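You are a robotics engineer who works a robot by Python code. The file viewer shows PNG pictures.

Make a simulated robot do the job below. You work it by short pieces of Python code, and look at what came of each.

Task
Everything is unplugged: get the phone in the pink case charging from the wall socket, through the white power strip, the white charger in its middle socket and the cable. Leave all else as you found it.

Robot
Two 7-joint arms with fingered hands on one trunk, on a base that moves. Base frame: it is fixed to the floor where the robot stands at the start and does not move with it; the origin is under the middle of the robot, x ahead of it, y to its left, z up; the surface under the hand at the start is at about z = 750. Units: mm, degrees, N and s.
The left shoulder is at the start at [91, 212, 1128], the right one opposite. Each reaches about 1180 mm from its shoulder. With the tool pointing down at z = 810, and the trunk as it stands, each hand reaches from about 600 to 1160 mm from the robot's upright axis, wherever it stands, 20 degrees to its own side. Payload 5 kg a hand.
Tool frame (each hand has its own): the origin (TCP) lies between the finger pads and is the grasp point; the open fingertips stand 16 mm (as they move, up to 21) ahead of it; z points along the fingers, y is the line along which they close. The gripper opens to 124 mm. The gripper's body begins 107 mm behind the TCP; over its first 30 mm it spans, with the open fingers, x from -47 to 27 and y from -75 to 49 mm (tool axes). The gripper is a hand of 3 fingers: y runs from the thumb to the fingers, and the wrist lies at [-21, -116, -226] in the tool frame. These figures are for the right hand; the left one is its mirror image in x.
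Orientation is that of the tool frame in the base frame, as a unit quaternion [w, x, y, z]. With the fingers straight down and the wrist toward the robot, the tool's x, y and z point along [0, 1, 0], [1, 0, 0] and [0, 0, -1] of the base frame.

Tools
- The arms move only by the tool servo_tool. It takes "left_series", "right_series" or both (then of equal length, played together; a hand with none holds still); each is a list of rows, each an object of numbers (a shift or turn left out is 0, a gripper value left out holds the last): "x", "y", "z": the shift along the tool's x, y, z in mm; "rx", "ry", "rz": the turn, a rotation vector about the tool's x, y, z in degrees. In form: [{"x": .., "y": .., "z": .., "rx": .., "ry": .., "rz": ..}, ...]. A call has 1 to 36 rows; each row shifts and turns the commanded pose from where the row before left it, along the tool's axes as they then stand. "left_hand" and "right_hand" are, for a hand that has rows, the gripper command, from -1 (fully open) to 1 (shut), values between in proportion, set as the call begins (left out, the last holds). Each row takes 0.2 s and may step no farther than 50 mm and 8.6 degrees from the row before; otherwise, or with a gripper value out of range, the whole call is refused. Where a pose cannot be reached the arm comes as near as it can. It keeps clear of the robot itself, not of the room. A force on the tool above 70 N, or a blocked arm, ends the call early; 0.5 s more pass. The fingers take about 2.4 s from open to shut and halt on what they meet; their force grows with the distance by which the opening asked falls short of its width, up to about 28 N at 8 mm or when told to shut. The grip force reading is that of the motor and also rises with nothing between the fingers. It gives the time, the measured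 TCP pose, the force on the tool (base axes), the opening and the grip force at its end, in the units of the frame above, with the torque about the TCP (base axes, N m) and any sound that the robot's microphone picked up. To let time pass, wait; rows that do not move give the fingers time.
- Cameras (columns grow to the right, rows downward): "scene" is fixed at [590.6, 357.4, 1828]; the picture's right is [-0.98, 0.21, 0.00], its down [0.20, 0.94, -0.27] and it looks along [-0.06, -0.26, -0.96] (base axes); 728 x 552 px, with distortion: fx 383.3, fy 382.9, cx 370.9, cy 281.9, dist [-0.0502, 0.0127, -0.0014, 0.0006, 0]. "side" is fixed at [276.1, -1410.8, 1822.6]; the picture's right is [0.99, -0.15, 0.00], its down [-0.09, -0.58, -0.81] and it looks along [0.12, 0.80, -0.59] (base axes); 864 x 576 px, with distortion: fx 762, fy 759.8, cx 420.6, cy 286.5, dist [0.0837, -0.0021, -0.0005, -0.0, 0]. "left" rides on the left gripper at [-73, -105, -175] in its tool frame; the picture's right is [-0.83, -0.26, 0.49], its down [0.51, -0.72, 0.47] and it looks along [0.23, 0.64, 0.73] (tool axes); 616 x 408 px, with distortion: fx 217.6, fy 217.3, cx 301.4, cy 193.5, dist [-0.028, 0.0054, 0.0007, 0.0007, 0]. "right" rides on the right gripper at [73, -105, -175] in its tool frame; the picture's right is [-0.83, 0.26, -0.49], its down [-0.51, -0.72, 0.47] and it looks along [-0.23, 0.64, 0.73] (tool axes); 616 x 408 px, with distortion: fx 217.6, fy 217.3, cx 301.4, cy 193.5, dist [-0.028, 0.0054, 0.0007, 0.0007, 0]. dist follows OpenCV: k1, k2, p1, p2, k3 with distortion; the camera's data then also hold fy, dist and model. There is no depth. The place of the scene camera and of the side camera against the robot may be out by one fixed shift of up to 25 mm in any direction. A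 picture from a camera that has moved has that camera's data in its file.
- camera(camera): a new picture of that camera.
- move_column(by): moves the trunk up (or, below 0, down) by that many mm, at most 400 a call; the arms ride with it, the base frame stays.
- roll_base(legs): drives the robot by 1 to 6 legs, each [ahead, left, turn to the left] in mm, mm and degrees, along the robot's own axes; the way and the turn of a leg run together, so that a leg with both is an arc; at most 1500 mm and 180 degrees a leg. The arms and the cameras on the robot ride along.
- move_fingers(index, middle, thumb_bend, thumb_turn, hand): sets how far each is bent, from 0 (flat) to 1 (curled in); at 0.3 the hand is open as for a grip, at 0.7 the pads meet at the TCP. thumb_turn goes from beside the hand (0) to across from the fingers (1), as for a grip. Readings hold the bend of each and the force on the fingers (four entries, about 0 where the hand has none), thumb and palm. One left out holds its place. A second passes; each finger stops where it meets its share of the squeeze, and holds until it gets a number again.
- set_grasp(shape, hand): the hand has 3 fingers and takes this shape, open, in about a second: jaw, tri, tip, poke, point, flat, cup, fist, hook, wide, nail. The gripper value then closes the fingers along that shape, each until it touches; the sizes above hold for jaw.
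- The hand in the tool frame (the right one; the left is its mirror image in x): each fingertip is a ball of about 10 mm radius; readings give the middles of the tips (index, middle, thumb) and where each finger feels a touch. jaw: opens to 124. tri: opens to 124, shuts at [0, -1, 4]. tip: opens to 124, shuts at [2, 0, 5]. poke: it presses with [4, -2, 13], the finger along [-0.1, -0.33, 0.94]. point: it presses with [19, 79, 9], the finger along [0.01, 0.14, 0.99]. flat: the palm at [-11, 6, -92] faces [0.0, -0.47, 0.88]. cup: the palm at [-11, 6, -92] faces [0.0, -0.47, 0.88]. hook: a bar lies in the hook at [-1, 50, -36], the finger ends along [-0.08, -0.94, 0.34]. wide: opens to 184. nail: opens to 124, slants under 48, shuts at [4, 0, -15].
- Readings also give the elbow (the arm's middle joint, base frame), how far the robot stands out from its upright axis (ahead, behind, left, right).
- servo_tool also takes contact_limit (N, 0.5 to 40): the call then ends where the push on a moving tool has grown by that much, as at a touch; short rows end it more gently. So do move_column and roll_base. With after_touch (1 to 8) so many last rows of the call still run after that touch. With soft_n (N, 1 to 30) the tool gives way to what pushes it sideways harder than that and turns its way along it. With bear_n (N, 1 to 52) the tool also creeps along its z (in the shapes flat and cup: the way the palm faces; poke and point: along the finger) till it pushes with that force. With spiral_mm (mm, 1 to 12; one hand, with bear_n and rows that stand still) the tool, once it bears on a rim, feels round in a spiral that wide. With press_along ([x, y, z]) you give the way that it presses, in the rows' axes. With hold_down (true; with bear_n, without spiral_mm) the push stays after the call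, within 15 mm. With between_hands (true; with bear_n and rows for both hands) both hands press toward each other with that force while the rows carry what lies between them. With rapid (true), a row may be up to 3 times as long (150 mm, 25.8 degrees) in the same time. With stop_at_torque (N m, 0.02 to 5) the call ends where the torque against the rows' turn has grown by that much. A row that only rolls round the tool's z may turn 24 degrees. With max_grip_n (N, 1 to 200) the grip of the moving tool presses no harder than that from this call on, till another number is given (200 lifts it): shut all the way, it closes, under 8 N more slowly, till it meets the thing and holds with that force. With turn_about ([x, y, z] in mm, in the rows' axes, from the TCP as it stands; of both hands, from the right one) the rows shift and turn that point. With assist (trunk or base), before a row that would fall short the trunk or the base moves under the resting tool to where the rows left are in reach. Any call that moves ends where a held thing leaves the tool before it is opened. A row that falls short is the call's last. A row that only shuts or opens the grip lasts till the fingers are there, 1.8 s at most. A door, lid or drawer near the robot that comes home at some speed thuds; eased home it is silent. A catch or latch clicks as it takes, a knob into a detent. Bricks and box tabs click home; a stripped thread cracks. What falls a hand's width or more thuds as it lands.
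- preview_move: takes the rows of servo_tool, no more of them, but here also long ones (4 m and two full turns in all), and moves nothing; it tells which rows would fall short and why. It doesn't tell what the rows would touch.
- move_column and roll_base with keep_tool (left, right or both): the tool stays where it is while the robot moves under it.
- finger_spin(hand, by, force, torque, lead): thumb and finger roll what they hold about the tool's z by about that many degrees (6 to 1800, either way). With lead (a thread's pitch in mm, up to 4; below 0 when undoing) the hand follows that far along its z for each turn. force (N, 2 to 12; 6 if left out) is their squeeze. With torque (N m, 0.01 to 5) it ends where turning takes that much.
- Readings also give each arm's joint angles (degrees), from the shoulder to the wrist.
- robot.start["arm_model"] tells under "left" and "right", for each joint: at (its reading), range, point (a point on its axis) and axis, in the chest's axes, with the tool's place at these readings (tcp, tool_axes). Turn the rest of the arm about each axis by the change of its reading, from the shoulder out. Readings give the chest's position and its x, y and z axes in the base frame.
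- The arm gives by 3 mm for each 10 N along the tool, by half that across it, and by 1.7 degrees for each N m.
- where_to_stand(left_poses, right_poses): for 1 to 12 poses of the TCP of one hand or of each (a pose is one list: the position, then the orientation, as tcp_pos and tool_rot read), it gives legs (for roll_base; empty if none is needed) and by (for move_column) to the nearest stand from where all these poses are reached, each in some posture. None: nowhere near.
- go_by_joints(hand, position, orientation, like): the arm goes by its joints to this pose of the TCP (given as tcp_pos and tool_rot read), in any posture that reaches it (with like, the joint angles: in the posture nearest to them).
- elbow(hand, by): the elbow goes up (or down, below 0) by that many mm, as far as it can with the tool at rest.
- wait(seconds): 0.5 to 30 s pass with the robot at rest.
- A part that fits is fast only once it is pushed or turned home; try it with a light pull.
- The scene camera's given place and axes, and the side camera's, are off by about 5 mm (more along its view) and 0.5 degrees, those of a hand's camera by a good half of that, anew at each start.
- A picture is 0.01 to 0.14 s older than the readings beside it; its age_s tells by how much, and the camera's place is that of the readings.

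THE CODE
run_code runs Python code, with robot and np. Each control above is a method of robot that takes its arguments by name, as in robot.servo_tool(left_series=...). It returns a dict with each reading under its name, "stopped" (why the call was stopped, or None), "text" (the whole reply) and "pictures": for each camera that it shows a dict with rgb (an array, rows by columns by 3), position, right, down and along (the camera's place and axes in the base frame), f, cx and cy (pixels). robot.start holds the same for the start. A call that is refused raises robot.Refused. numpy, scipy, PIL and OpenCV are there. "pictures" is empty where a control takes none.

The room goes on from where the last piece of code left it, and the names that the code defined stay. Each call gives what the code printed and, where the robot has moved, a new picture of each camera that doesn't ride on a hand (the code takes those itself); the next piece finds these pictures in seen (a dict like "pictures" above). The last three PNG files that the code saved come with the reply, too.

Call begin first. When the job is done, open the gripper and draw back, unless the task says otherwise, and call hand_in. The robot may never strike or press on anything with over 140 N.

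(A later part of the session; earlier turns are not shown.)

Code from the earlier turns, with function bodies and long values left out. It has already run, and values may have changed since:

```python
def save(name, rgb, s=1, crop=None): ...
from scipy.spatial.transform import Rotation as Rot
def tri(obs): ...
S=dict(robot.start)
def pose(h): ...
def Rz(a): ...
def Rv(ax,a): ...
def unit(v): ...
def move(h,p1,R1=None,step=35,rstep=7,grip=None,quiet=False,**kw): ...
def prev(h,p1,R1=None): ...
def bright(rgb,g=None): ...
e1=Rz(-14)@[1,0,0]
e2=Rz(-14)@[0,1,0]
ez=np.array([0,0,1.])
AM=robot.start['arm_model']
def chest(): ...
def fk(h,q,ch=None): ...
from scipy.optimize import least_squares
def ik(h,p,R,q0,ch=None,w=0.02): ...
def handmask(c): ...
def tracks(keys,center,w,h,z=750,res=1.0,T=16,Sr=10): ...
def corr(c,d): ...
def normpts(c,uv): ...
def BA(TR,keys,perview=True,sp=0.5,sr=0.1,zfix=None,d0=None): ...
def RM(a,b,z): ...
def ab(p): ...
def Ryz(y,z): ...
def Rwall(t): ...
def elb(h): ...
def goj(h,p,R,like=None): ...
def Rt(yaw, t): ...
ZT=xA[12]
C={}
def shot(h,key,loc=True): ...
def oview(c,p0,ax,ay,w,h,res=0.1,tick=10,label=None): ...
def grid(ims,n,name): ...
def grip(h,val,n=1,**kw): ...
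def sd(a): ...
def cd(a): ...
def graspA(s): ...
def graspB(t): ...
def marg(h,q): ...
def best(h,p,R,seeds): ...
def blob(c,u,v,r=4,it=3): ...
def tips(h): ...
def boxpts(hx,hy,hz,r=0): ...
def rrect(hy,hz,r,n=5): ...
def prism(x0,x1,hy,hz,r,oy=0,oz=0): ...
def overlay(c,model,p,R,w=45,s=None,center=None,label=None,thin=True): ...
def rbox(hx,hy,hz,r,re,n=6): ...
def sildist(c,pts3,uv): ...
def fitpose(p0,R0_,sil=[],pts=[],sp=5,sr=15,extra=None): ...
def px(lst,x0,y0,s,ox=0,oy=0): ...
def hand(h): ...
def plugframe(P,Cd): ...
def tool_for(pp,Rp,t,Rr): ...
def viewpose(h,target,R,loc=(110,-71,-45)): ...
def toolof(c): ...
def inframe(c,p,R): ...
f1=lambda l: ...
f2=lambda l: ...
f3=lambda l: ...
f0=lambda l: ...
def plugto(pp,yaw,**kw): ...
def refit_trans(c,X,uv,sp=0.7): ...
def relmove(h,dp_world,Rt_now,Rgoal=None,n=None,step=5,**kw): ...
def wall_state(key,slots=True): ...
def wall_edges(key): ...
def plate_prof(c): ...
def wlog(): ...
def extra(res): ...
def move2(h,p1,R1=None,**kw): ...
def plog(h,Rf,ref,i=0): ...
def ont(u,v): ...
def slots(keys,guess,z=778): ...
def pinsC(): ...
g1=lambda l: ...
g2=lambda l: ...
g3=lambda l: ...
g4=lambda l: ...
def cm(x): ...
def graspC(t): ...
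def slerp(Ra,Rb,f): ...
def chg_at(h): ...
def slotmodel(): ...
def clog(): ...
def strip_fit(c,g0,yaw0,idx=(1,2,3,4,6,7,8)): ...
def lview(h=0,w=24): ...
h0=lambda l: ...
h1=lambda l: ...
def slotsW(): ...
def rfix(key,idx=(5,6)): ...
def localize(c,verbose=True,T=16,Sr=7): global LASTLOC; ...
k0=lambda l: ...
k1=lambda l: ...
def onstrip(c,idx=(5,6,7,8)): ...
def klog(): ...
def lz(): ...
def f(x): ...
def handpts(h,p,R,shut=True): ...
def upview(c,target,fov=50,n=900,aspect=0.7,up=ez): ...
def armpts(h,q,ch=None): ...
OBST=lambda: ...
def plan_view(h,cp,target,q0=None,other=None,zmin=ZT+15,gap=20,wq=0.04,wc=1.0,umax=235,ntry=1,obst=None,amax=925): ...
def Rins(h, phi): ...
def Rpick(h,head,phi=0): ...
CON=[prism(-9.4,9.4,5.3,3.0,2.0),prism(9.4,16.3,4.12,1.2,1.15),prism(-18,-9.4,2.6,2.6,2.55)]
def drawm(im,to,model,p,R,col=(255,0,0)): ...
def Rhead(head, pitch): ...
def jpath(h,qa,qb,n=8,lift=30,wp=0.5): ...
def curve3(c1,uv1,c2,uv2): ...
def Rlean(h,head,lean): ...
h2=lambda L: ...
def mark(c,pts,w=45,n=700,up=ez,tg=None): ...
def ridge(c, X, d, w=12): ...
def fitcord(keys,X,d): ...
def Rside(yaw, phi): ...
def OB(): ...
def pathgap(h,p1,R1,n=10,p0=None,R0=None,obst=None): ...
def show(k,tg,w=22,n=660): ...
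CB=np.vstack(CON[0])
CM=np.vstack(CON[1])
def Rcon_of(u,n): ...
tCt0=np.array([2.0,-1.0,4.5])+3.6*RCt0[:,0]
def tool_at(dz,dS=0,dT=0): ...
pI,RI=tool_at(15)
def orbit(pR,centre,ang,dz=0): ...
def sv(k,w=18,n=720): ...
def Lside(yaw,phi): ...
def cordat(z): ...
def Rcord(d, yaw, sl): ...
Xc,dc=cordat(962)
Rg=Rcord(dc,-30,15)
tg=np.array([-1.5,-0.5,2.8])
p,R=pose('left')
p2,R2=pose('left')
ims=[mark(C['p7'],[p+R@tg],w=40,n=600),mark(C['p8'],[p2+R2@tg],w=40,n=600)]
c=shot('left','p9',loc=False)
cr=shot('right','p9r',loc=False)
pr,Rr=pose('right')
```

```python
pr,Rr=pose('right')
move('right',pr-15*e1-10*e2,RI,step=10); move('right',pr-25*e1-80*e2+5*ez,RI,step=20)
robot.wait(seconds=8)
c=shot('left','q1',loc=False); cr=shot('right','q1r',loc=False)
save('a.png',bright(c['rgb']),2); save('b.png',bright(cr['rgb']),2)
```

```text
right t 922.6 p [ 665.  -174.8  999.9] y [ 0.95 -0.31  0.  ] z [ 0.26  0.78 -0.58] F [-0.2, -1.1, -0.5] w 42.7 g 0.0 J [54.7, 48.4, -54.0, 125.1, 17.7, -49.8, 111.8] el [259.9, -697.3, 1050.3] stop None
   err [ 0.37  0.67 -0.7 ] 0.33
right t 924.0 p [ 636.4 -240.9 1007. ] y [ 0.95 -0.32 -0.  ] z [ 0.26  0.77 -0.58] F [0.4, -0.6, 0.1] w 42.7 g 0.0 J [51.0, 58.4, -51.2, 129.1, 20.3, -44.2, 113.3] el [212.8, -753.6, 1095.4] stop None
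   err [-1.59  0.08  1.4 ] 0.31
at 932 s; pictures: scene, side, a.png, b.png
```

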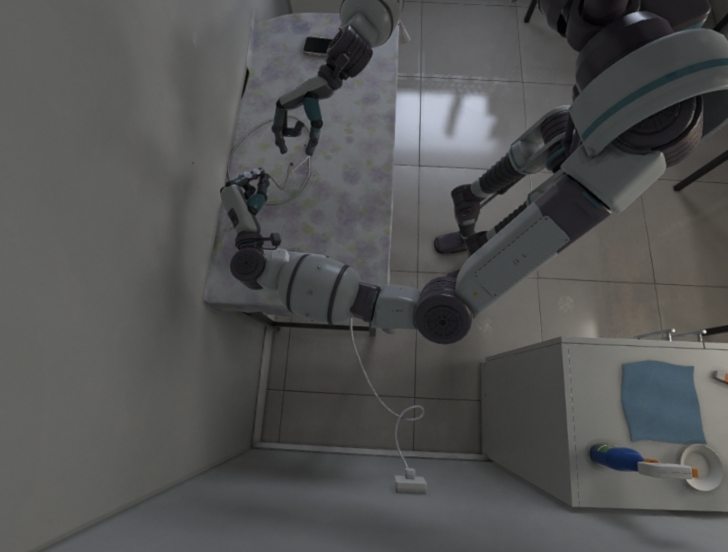

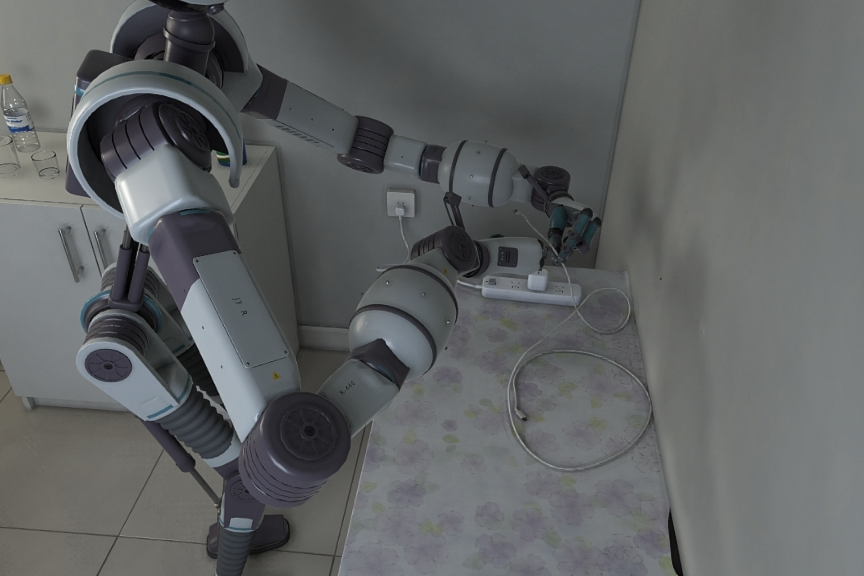

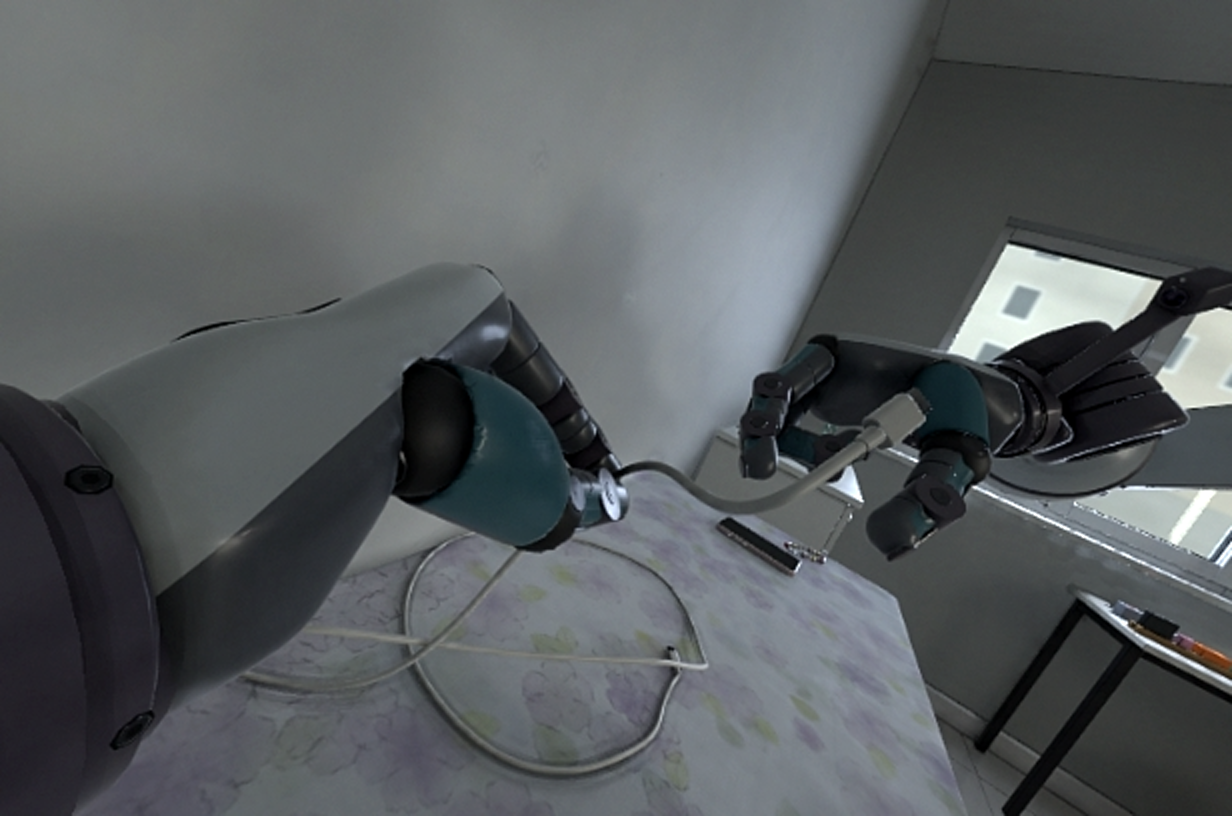

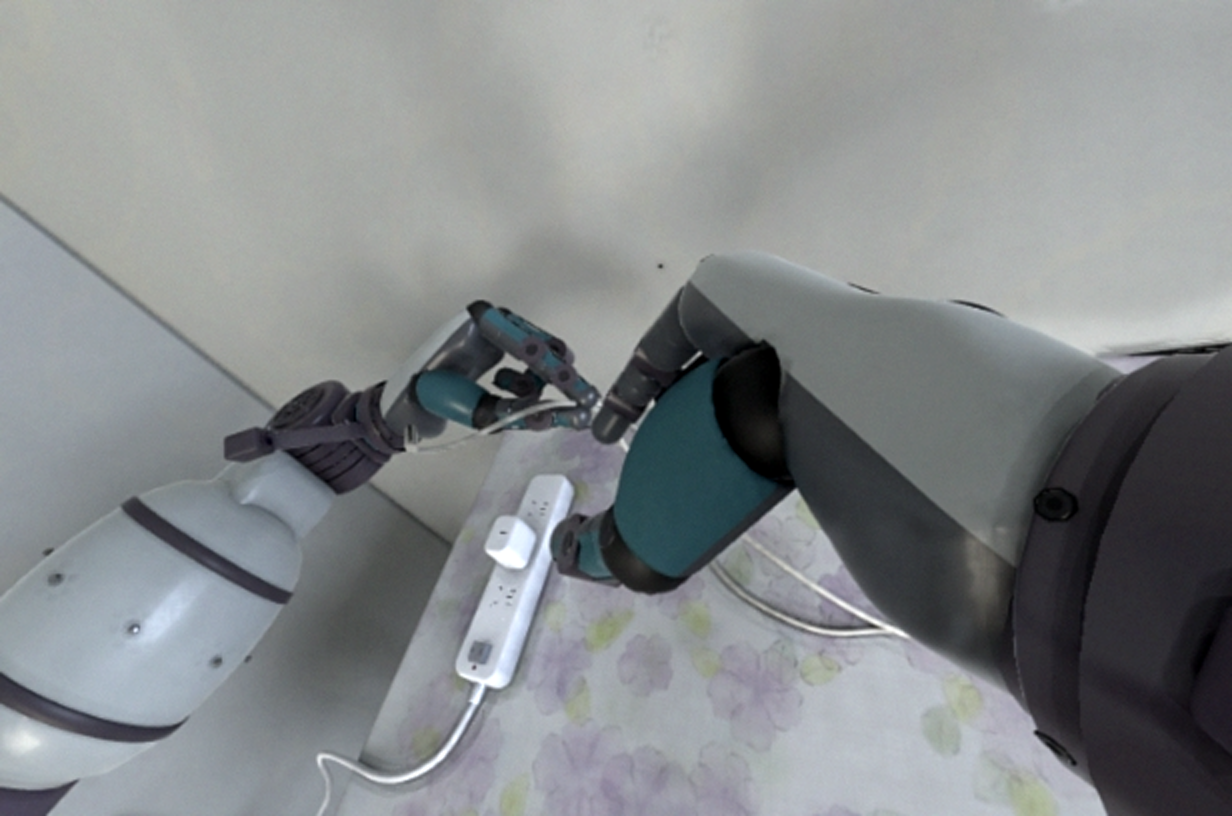

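```python
X0,res=tri([(C['q1'],895/2,418/2),(C['q1r'],411/2,438/2)]); print(ab(X0),res)
i1,to1,b1=show('q1',X0); i2,to2,b2=show('q1r',X0)
grid([i1,i2],2,'a.png')
print([np.shape(x) for x in CB] if isinstance(CB,list) else np.shape(CB), np.shape(CM), type(CON))
```

```text
[ 672.72    2.59 1050.8 ] [0.38 0.38]
(40, 3) (40, 3) <class 'list'>
at 932 s; pictures: a.png
```

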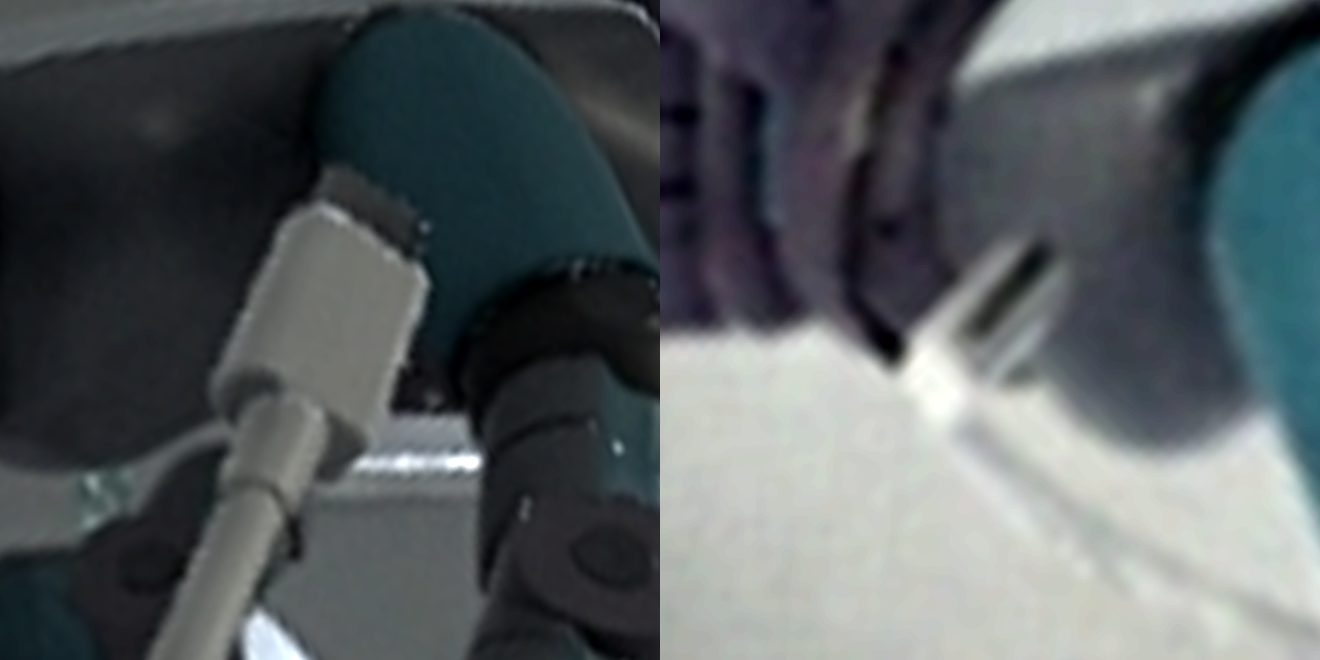

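```python
u0=unit(C['q1r']['position']-X0); n0=unit(C['q1']['position']-X0)
R0_=Rcon_of(u0+0.15*ez,n0)
sil=[(C['q1'],CB,b1([(213,390),(240,320),(270,245),(300,208),(425,280),(410,330),(385,410),(365,450)])),
     (C['q1'],CM,b1([(318,192),(335,168),(400,203),(425,230)])),
     (C['q1r'],CB,b2([(243,365),(300,290),(408,270),(395,315),(330,380)]))]
pc,Rcn=fitpose(X0,R0_,sil=sil,pts=[(C['q1r'],(16.3,0,0),b2([(355,288)])[0])],sr=40)
grid([drawm(i1,to1,CON,pc,Rcn),drawm(i2,to2,CON,pc,Rcn)],2,'a.png')
RR=Rz(-14)
print(ab(pc),'u',RR.T@Rcn[:,0],'n',RR.T@Rcn[:,2])
pl,Rl=pose('left'); tCl=Rl.T@(pc-pl); RCl=Rl.T@Rcn; print(tCl,RCl); print('Rl room',RR.T@Rl,ab(pl))
```

```text
fit d [-1.26  0.3   0.65] rot [7.2  4.13 5.13] sd [0.36 0.48 0.41 6.58 1.66 0.84] rms 5.34
[ 673.34    3.9  1050.65] u [-0.33 -0.75  0.58] n [-0.41  0.66  0.63]
[-117.29  -48.91  -28.97] [[-0.77  0.05 -0.64]
 [ 0.34  0.88 -0.34]
 [ 0.54 -0.48 -0.69]]
Rl room [[ 0.56  0.77 -0.3 ]
 [ 0.16 -0.45 -0.88]
 [-0.81  0.45 -0.37]] [768.14 -25.32 966.1 ]
at 932 s; pictures: a.png
```

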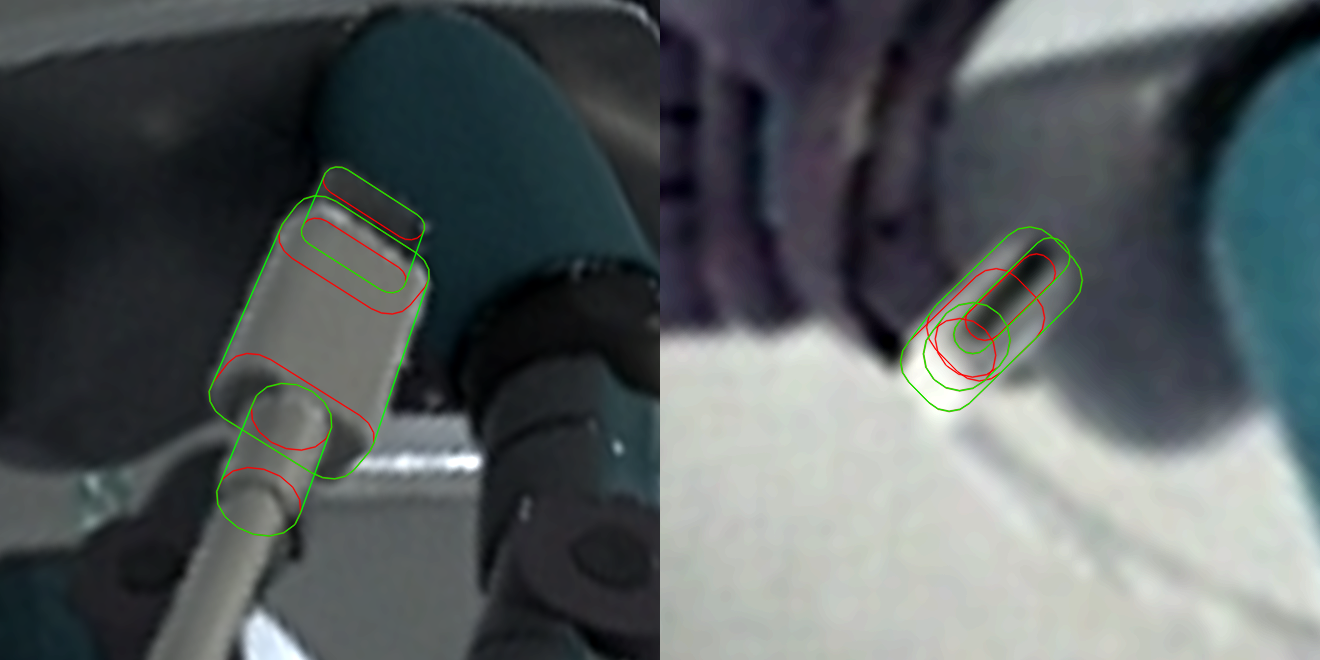

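```python
for h in ('left','right'): print(np.array(AM[h]['range']).tolist())
def RCs(s): return np.array([[-sd(s),-cd(s),0],[0,0,-1],[cd(s),-sd(s),0]])
FL=np.diag([1.,-1,-1])
def pair_search(tCl,RCl,s,flip,ntry=8,seed=0,wl=0.06,zc=950):
    ch=chest(); lo=np.r_[np.array(AM['left']['range'])[:,0],np.array(AM['right']['range'])[:,0]]; hi=np.r_[np.array(AM['left']['range'])[:,1],np.array(AM['right']['range'])[:,1]]
    q0=np.r_[S['left_joint angles'],S['right_joint angles']]; Po,ro=OBST(); RCr=RCs(s)
    def ev(q):
        pl,Rl,P1,r1=armpts('left',q[:7],ch); pr,Rr,P2,r2=armpts('right',q[7:],ch)
        pc=pl+Rl@tCl; Rc_=Rl@RCl@(FL if flip else np.eye(3)); pt,Rt_=tool_for(pc,Rc_,tCt0,RCr)
        D=np.linalg.norm(P1[:,None]-P2[None],axis=2)-r1[:,None]-r2[None]
        Do=np.linalg.norm(P1[:,None]-Po[None],axis=2)-r1[:,None]-ro[None]
        return pl,Rl,P1,r1,pr,Rr,P2,r2,pc,Rc_,pt,Rt_,D,Do
    def f(q):
        pl,Rl,P1,r1,pr,Rr,P2,r2,pc,Rc_,pt,Rt_,D,Do=ev(q); P=np.vstack([P1,P2]); r=np.r_[r1,r2]
        return np.r_[pr-pt,2*np.degrees(Rot.from_matrix(Rt_.T@Rr).as_rotvec()),np.maximum(0,15-D.min(1)),np.maximum(0,25-Do.min(1)),np.maximum(0,ZT+40-(P[:,2]-r)),np.maximum(0,P@e1+r-915),
                     np.maximum(0,18-np.minimum(q-lo,hi-q)),wl*(q-q0),0.04*(pl-RM(750,0,zc)),max(0,q[12]+15),max(0,q[5]+15)]
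    rng=np.random.default_rng(seed); out=[]
    for i in range(ntry):
        qs=np.clip(q0+(rng.normal(size=14)*np.tile([12,12,20,15,50,25,60],2) if i else 0),lo+1,hi-1)
        s_=least_squares(f,qs,bounds=(lo,hi),max_nfev=60); out.append((s_.cost,s_.x))
    out.sort(key=lambda a:a[0]); res=[]
    for cost,q in out[:2]:
        pl,Rl,P1,r1,pr,Rr,P2,r2,pc,Rc_,pt,Rt_,D,Do=ev(q)
        print('s',s,'flip',flip,'cost %.0f gap %.0f'%(cost,D.min()),'qL',q[:7].round(0),'qR',q[7:].round(0),'pl',ab(pl).round(0),'u',(RR.T@Rc_[:,0]).round(2),'rotL %.0f'%np.degrees(Rot.from_matrix(pose('left')[1].T@Rl).magnitude()),'xL',(RR.T@Rl[:,0]).round(2))
        res.append((cost,q,pl,Rl,pr,Rr))
    return res
import time; t0=time.time()
PS={}
for s in (45,70):
    for flip in (0,1):
        PS[s,flip]=pair_search(tCl,RCl,s,flip,ntry=6); print(time.time()-t0)
```

```text
[[-66.0, 170.0], [-23.0, 147.0], [-147.0, 147.0], [2.0, 144.0], [-164.0, 164.0], [-115.0, 115.0], [-172.0, 172.0]]
[[-66.0, 170.0], [-23.0, 147.0], [-147.0, 147.0], [2.0, 144.0], [-164.0, 164.0], [-115.0, 115.0], [-172.0, 172.0]]
s 45 flip 0 cost 191 gap 6 qL [ 93.  23. -82.  88.  79. -73. -52.] qR [ 65.  38. -57. 119.  50. -77. 120.] pl [756.  -7. 940.] u [-0.64  0.01 -0.77] rotL 105 xL [ 0.97 -0.17  0.2 ]
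s 45 flip 0 cost 191 gap 6 qL [ 93.  23. -82.  88.  79. -73. -52.] qR [ 65.  38. -57. 119.  50. -77. 120.] pl [756.  -7. 940.] u [-0.64  0.01 -0.77] rotL 105 xL [ 0.97 -0.17  0.2 ]
9.619670867919922
s 45 flip 1 cost 35 gap 46 qL [ 59.  32. -59.  78. 146. -35.  26.] qR [ 70.  34. -82. 109. -57. -59.  39.] pl [774.  -8. 936.] u [ 0.7  -0.37  0.61] rotL 74 xL [-0.52 -0.25 -0.81]
s 45 flip 1 cost 35 gap 46 qL [ 63.  33. -63.  76. 146. -38.  28.] qR [ 72.  32. -83. 108. -53. -64.  39.] pl [775.  -7. 935.] u [ 0.7  -0.43  0.57] rotL 74 xL [-0.57 -0.2  -0.8 ]
17.76803207397461
s 70 flip 0 cost 12 gap 21 qL [ 88.  27. -75.  88.  87. -66. -54.] qR [ 61.  39. -56. 120.  45. -74. 125.] pl [758.  -6. 941.] u [-0.64 -0.26 -0.72] rotL 91 xL [ 0.98 -0.02  0.2 ]
s 70 flip 0 cost 12 gap 21 qL [ 88.  27. -75.  88.  87. -66. -54.] qR [ 61.  39. -56. 120.  45. -74. 125.] pl [758.  -6. 941.] u [-0.64 -0.26 -0.72] rotL 91 xL [ 0.98 -0.02  0.2 ]
24.509615898132324
s 70 flip 1 cost 26 gap 64 qL [ 66.  33. -65.  74. 146. -42.  19.] qR [ 71.  39. -78. 116. -42. -55.  46.] pl [770.  -7. 937.] u [ 0.57 -0.54  0.61] rotL 64 xL [-0.46 -0.07 -0.88]
s 70 flip 1 cost 26 gap 64 qL [ 66.  33. -65.  74. 146. -42.  19.] qR [ 71.  39. -78. 116. -42. -55.  46.] pl [770.  -7. 937.] u [ 0.57 -0.54  0.61] rotL 64 xL [-0.46 -0.07 -0.88]
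31.504177808761597
at 932 s; pictures: none, as the robot has not moved
```

```python
cost,q,plg,Rlg,prg,Rrg=PS[70,0][0]
print(RR.T@Rlg, RR.T@Rrg, ab(prg))
move('right',RM(650,-150,990),RI,step=25)
plg=plg+25*ez
pathgap('left',plg,Rlg); prev('left',plg,Rlg)
```

```text
[[ 0.98  0.01  0.2 ]
 [-0.02 -0.99  0.12]
 [ 0.2  -0.13 -0.97]] [[ 0.62  0.77 -0.19]
 [ 0.56 -0.26  0.79]
 [ 0.55 -0.59 -0.59]] [639.59  36.03 955.29]
right t 933.3 p [ 594.5 -304.   988.9] y [ 0.95 -0.32 -0.  ] z [ 0.26  0.78 -0.58] F [-1.3, -0.3, -0.8] w 42.7 g 0.1 J [41.6, 68.7, -46.9, 132.0, 16.9, -35.2, 117.6] el [147.3, -796.6, 1141.1] stop None
   err [ 0.1  -1.21 -1.1 ] 0.15
path gap 98 zmin 934 amax 846 rot 91
every row is in reach
left fingertips at the last pose, as now bent (base frame): [[730.0, -193.0, 960.0], [731.0, -194.0, 1039.0], [736.0, -179.0, 964.0]]
at 933 s; pictures: scene, side
```

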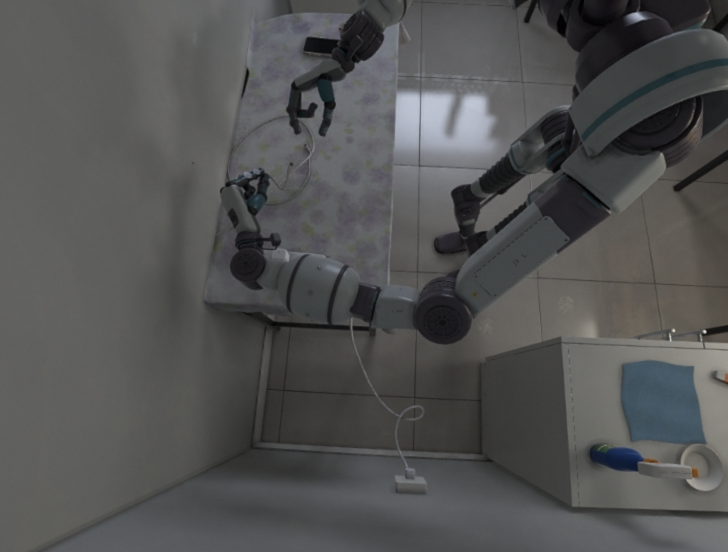

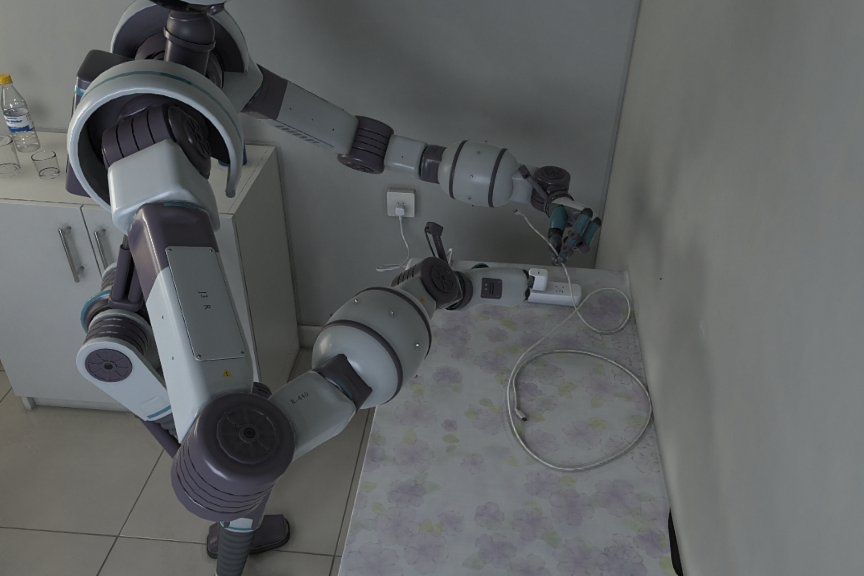

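```python
move('left',plg,Rlg,rstep=4)
robot.wait(seconds=3); shot('left','q2',loc=False); robot.wait(seconds=6)
c=shot('left','q3',loc=False); cr=shot('right','q3r',loc=False)
save('a.png',bright(c['rgb']),2); save('b.png',bright(cr['rgb']),2)
```

```text
left t 938.4 p [ 734.5 -188.3  967.3] y [-0.23 -0.96 -0.13] z [ 0.22  0.08 -0.97] F [0.2, 0.1, -0.3] w 0.1 g 10.0 J [91.1, 27.9, -76.8, 88.3, 89.1, -66.4, -52.6] el [470.1, 254.5, 1186.6] stop None
   err [0.25 0.8  1.73] 0.41
at 948 s; pictures: scene, side, a.png, b.png
```

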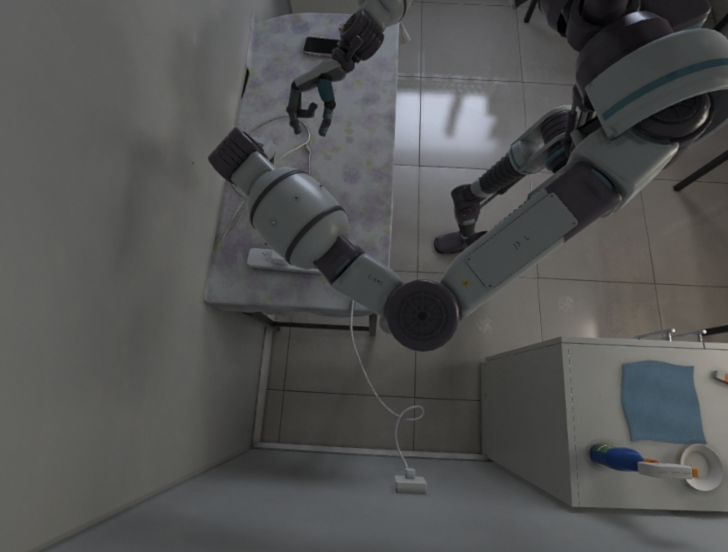

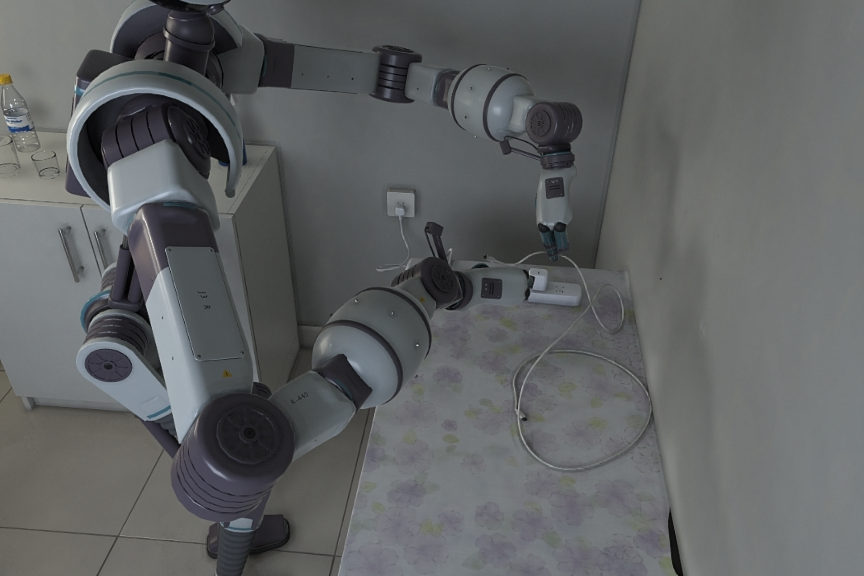

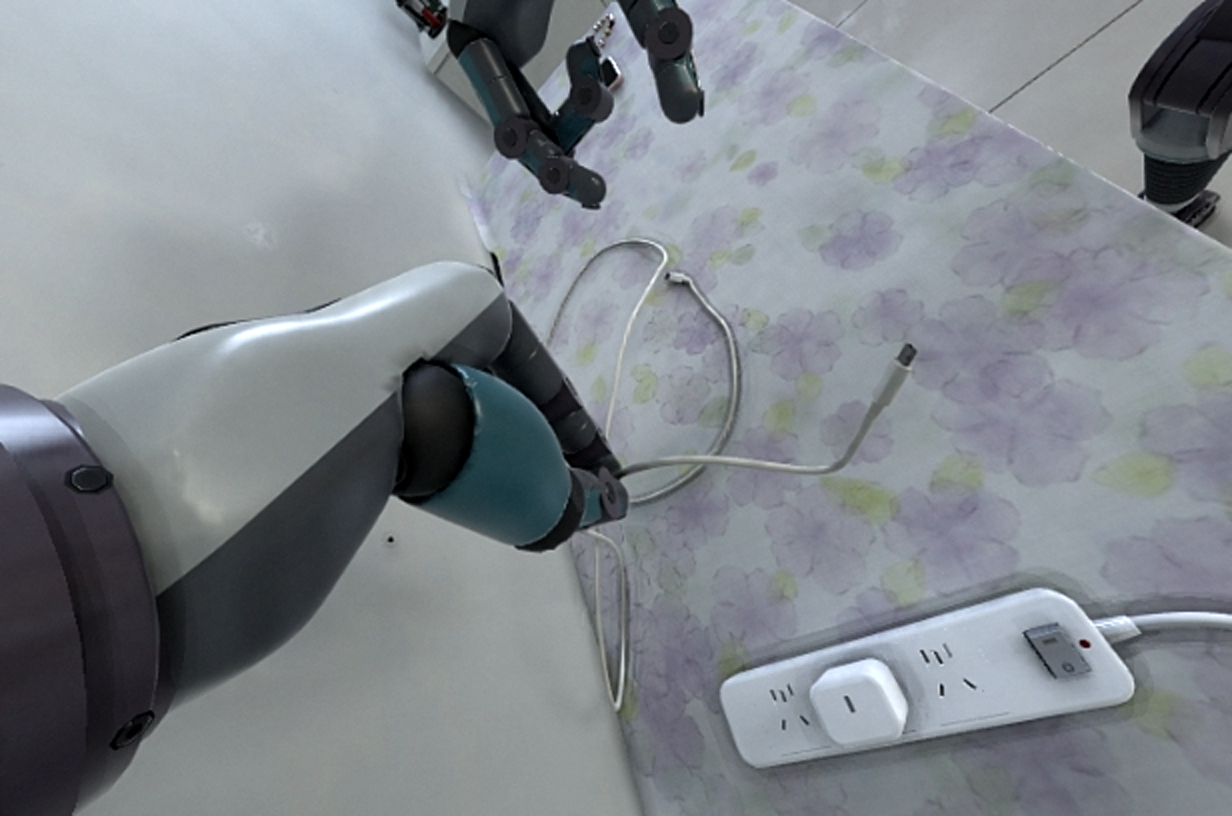

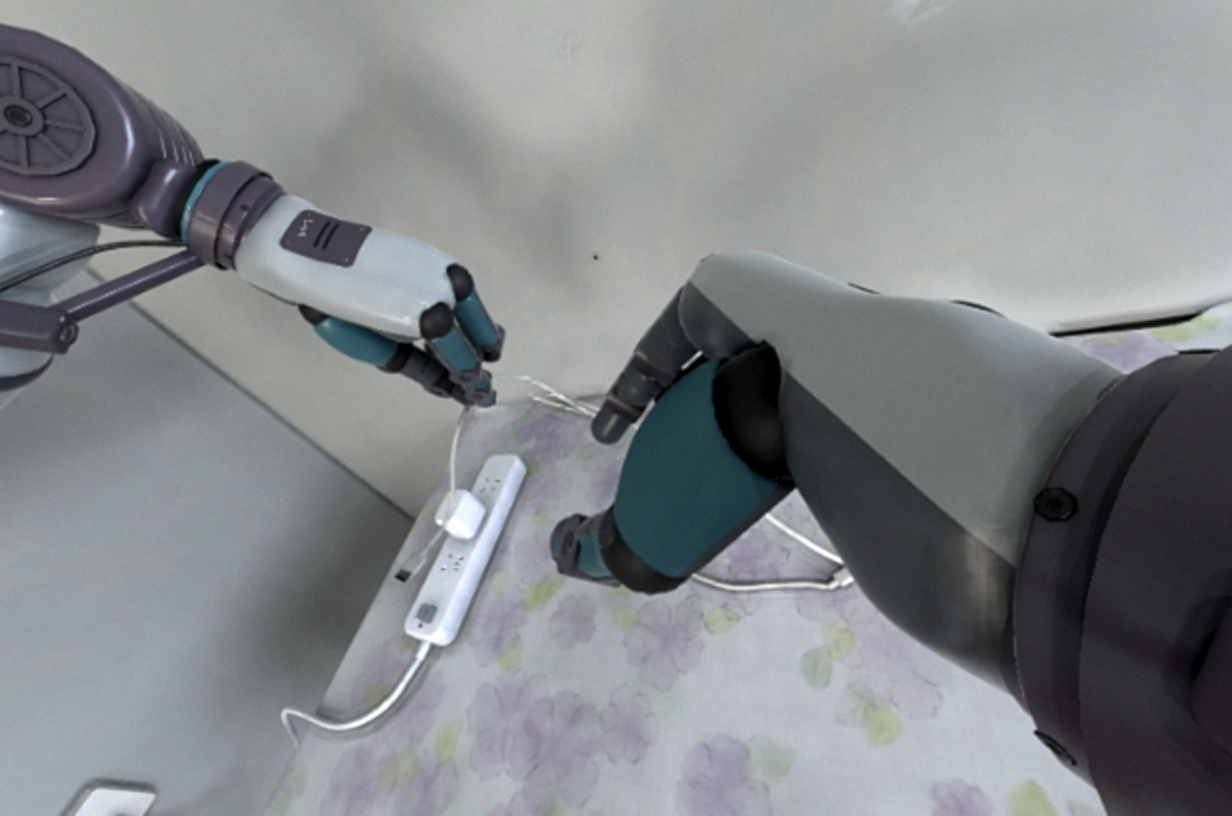

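```python
X0,res=tri([(C['q3'],897/2,375/2),(C['q3r'],413/2,563/2)]); print(ab(X0),res)
i1,to1,b1=show('q3',X0); i2,to2,b2=show('q3r',X0); i0,_,_=show('q2',X0)
grid([i1,i2,i0],3,'a.png')
```

```text
[625.83  14.01 930.74] [2.03 2.03]
at 948 s; pictures: a.png
```

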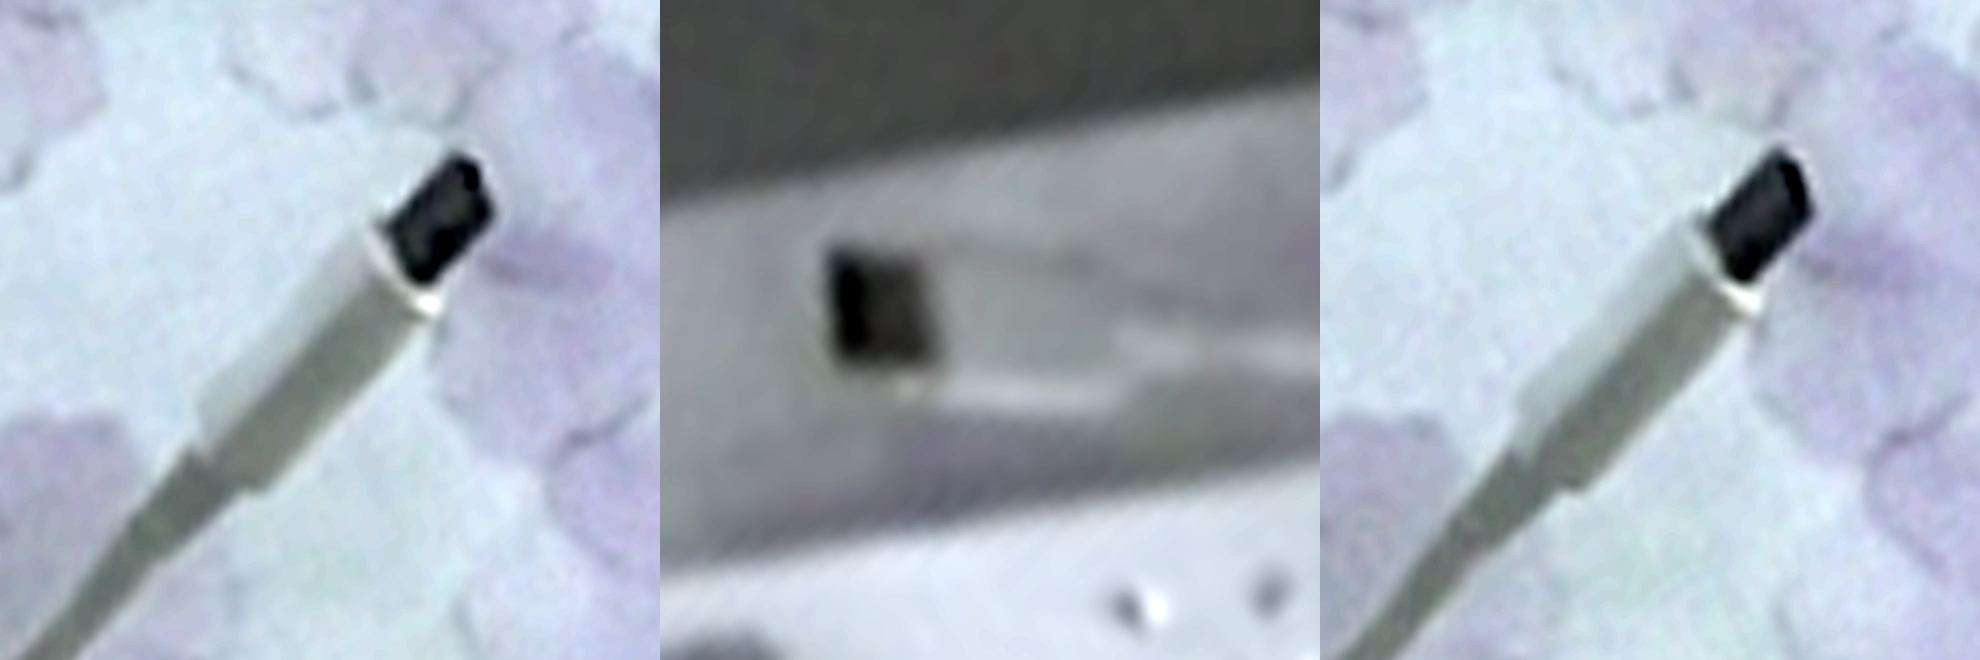

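```python
Xt,_=tri([(C['q3'],*b1([(478,180)])[0]),(C['q3r'],*b2([(178,308)])[0])]); Xr,_=tri([(C['q3'],*b1([(150,540)])[0]),(C['q3r'],*b2([(560,350)])[0])])
u0=unit(Xt-Xr); print(RR.T@u0,np.linalg.norm(Xt-Xr))
sil=[(C['q3'],CB,b1([(198,415),(280,320),(365,228),(440,310),(350,400),(262,490)])),
     (C['q3'],CM,b1([(400,205),(458,150),(480,170),(495,210),(445,265)])),
     (C['q3r'],CB,b2([(300,245),(430,262),(290,402),(450,412)])),(C['q3r'],CM,b2([(170,252),(180,368),(172,310),(240,253),(250,370)]))]
for n0 in (unit(C['q3r']['position']-X0),unit(C['q3r']['position']-X0)-0.6*ez):
    pc,Rcn=fitpose(Xt-16.3*u0,Rcon_of(u0,n0),sil=sil,sr=40)
    print(ab(pc),'u',RR.T@Rcn[:,0],'n',RR.T@Rcn[:,2])
grid([drawm(i1,to1,CON,pc,Rcn),drawm(i2,to2,CON,pc,Rcn)],2,'a.png')
pl,Rl=pose('left'); tCl=Rl.T@(pc-pl); RCl=Rl.T@Rcn; print(tCl,RCl)
```

```text
Traceback (most recent call last):
  File "code213", line 2, in <module>
    Xt,_=tri([(C['q3'],*b1([(478,180)])[0]),(C['q3r'],*b2([(178,308)])[0])]); Xr,_=tri([(C['q3'],*b1([(150,540)])[0]),(C['q3r'],*b2([(560,350)])[0])])
              ^^^^^^^^^^^^^^^^^^^^^^^^^^^^^
TypeError: Value after * must be an iterable, not numpy.float64
at 948 s; pictures: none, as the robot has not moved
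```

```python
def one(b,q): return np.ravel(b([q]))
Xt,_=tri([(C['q3'],*one(b1,(478,180))),(C['q3r'],*one(b2,(178,308)))]); Xr,_=tri([(C['q3'],*one(b1,(150,540))),(C['q3r'],*one(b2,(560,350)))])
u0=unit(Xt-Xr); print(RR.T@u0,np.linalg.norm(Xt-Xr))
sil=[(C['q3'],CB,b1([(198,415),(280,320),(365,228),(440,310),(350,400),(262,490)])),
     (C['q3'],CM,b1([(400,205),(458,150),(480,170),(495,210),(445,265)])),
     (C['q3r'],CB,b2([(300,245),(430,262),(290,402),(450,412)])),(C['q3r'],CM,b2([(170,252),(180,368),(172,310),(240,253),(250,370)]))]
for n0 in (unit(C['q3r']['position']-X0),unit(C['q3r']['position']-X0)-0.6*ez):
    pc,Rcn=fitpose(Xt-16.3*u0,Rcon_of(u0,n0),sil=sil,sr=40)
    print(ab(pc),'u',RR.T@Rcn[:,0],'n',RR.T@Rcn[:,2])
grid([drawm(i1,to1,CON,pc,Rcn),drawm(i2,to2,CON,pc,Rcn)],2,'a.png')
pl,Rl=pose('left'); tCl=Rl.T@(pc-pl); RCl=Rl.T@Rcn; print(tCl,RCl)
```

```text
[-0.81 -0.28  0.52] 35.86182842236908
fit d [-0.16  0.03 -0.5 ] rot [ 5.73 -1.83 -0.74] sd [0.33 0.24 0.37 3.5  1.15 1.91] rms 0.69
[627.14  15.06 929.78] u [-0.79 -0.3   0.54] n [ 0.56 -0.72  0.41]
fit d [-0.31  0.66 -0.5 ] rot [21.11 -2.54 -1.72] sd [0.33 0.19 0.41 3.81 1.36 2.35] rms 1.04
[627.07  15.31 929.52] u [-0.78 -0.33  0.53] n [ 0.37 -0.93 -0.02]
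[-136.32  -16.37   13.85] [[-0.66 -0.65  0.38]
 [ 0.25  0.29  0.93]
 [-0.71  0.7  -0.03]]
at 948 s; pictures: a.png
```

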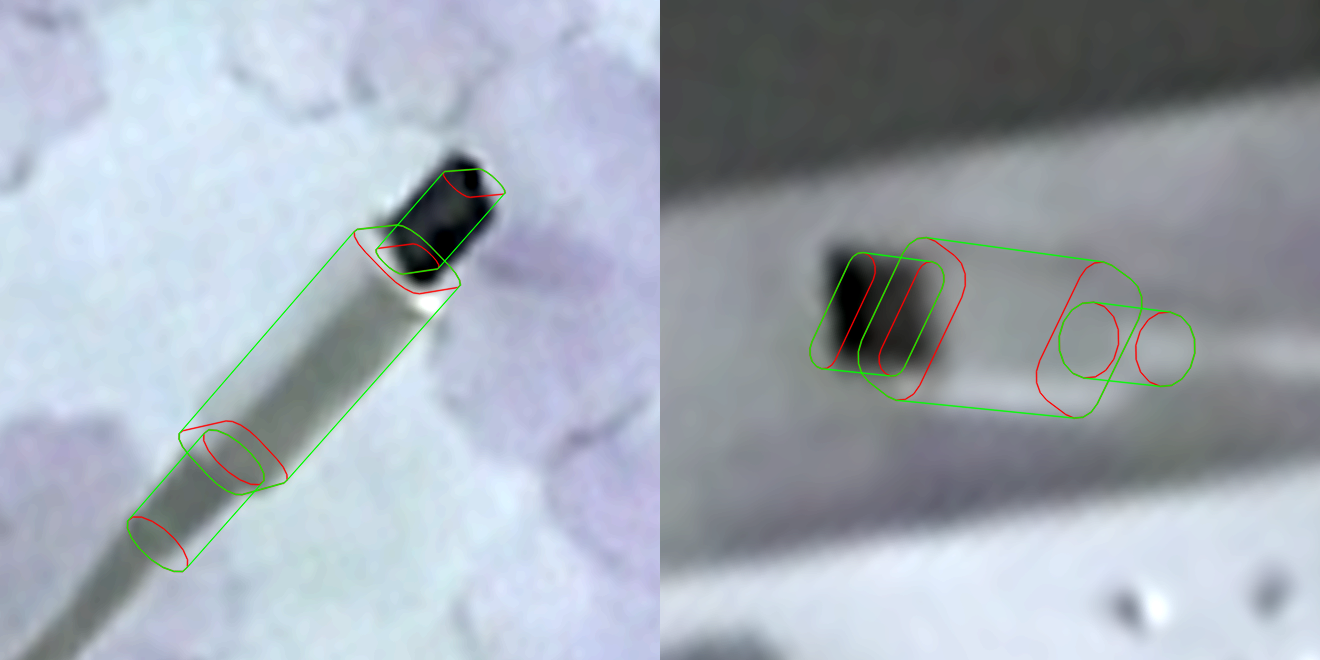

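```python
pc,Rcn=fitpose(Xt-16.3*u0,Rcon_of(u0,unit(C['q3r']['position']-X0)+0.2*ez),sil=sil,sr=40)
print(ab(pc),'u',RR.T@Rcn[:,0],'n',RR.T@Rcn[:,2])
grid([drawm(i1,to1,CON,pc,Rcn),drawm(i2,to2,CON,pc,Rcn)],2,'a.png')
tCl=Rl.T@(pc-pl); RCl=Rl.T@Rcn
qL=np.array(S['left_joint angles']); qR=np.array(S['right_joint angles'])
for yaw in (45,60,75,90):
  for pit in (0,25):
    Rl2=Rz(yaw)@Rl; Rl2=Rv(np.cross(ez,-Rl2[:,0]),pit)@Rl2; pl2=RM(790,-30,980)
    q1,e=ik('left',pl2,Rl2,qL); _,_,P1,r1=armpts('left',q1)
    for s in (55,70):
        pt,Rt_=tool_for(pl2+Rl2@tCl,Rl2@RCl@FL,tCt0,RCs(s))
        q2,e2_=ik('right',pt,Rt_,[60,40,-70,110,-40,-55,46]); _,_,P2,r2=armpts('right',q2)
        D=np.linalg.norm(P1[:,None]-P2[None],axis=2)-r1[:,None]-r2[None]
        print(yaw,pit,s,'qL',q1.round(0),'qR',q2.round(0),'err %.0f %.0f gap %.0f'%(e,e2_,D.min()),'pt',ab(pt).round(0),'y',(RR.T@Rt_[:,1]).round(2),'z',(RR.T@Rt_[:,2]).round(2))
```

```text
fit d [-0.15 -0.07 -0.49] rot [-5.95 -1.9  -0.55] sd [0.33 0.24 0.37 3.51 1.19 1.88] rms 0.69
[627.14  15.05 929.78] u [-0.79 -0.3   0.54] n [ 0.56 -0.72  0.41]
45 0 55 qL [ 89.  24. -74.  92.  59. -69.   3.] qR [  44.   -2.  -44.   87.  -82. -115.   12.] err 0 0 gap 21 pt [ 684. -102.  944.] y [ 0.9  -0.12  0.41] z [ 0.01 -0.96 -0.29]
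45 0 70 qL [ 89.  24. -74.  92.  59. -69.   3.] qR [  44.    2.  -45.   98.  -70. -115.   19.] err 0 0 gap 27 pt [ 684. -103.  946.] y [ 0.9  -0.12  0.41] z [ 0.12 -0.85 -0.51]
45 25 55 qL [ 83.  21. -73. 102.  27. -78.   6.] qR [  44.   -2.  -44.   84.  -77. -115.   42.] err 0 0 gap 21 pt [704. -83. 894.] y [ 0.74 -0.27  0.61] z [ 0.14 -0.83 -0.54]
45 25 70 qL [ 83.  21. -73. 102.  27. -78.   6.] qR [  44.    6.  -51.   96.  -62. -115.   52.] err 0 0 gap 27 pt [703. -84. 895.] y [ 0.74 -0.27  0.61] z [ 0.31 -0.67 -0.67]
60 0 55 qL [ 87.  22. -72.  93.  50. -76.  19.] qR [  49.   13.  -58.   98.  -64. -115.   16.] err 0 0 gap 21 pt [ 707. -127.  944.] y [0.9  0.12 0.41] z [ 0.26 -0.92 -0.29]
60 0 70 qL [ 87.  22. -72.  93.  50. -76.  19.] qR [  50.   18.  -57.  107.  -51. -114.   25.] err 0 0 gap 27 pt [ 706. -128.  946.] y [0.9  0.12 0.41] z [ 0.34 -0.79 -0.51]
60 25 55 qL [ 85.  17. -77.  98.  24. -88.  19.] qR [  48.   12.  -57.   95.  -60. -113.   45.] err 0 0 gap 22 pt [ 721. -104.  894.] y [ 0.79 -0.07  0.61] z [ 0.35 -0.76 -0.54]
60 25 70 qL [ 85.  17. -77.  98.  24. -88.  19.] qR [  46.   18.  -57.  105.  -51. -107.   54.] err 0 0 gap 27 pt [ 720. -105.  895.] y [ 0.79 -0.07  0.61] z [ 0.47 -0.57 -0.67]
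75 0 55 qL [ 86.  20. -71.  93.  42. -84.  33.] qR [  51.   24.  -64.  106.  -54. -106.   21.] err 0 0 gap 21 pt [ 735. -145.  944.] y [0.84 0.35 0.41] z [ 0.49 -0.82 -0.29]
75 0 70 qL [ 86.  20. -71.  93.  42. -84.  33.] qR [  52.   29.  -61.  114.  -40. -102.   29.] err 0 0 gap 27 pt [ 734. -146.  946.] y [0.84 0.35 0.41] z [ 0.53 -0.68 -0.51]
75 25 55 qL [ 88.  13. -80.  93.  24. -97.  32.] qR [  48.   22.  -61.  104.  -52. -103.   48.] err 0 0 gap 21 pt [ 742. -119.  894.] y [0.78 0.13 0.61] z [ 0.54 -0.64 -0.54]
75 25 70 qL [ 88.  13. -80.  93.  24. -97.  32.] qR [ 46.  28. -59. 112. -43. -94.  55.] err 0 0 gap 27 pt [ 741. -121.  895.] y [0.78 0.13 0.61] z [ 0.6  -0.43 -0.67]
90 0 55 qL [ 86.  17. -70.  92.  38. -92.  47.] qR [ 54.  34. -68. 112. -46. -92.  27.] err 0 0 gap 21 pt [ 766. -156.  944.] y [0.72 0.56 0.41] z [ 0.68 -0.67 -0.29]
90 0 70 qL [ 86.  17. -70.  92.  38. -92.  47.] qR [ 56.  39. -66. 118. -32. -87.  34.] err 0 0 gap 27 pt [ 766. -157.  946.] y [0.72 0.56 0.41] z [ 0.69 -0.52 -0.51]
90 25 55 qL [  91.    9.  -82.   87.   27. -105.   44.] qR [ 49.  31. -63. 109. -46. -88.  51.] err 0 0 gap 21 pt [ 767. -129.  894.] y [0.72 0.33 0.61] z [ 0.69 -0.48 -0.54]
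90 25 70 qL [  91.    9.  -82.   87.   27. -105.   44.] qR [ 48.  38. -61. 115. -36. -78.  59.] err 0 0 gap 27 pt [ 767. -130.  895.] y [0.72 0.33 0.61] z [ 0.69 -0.26 -0.67]
at 948 s; pictures: a.png
```

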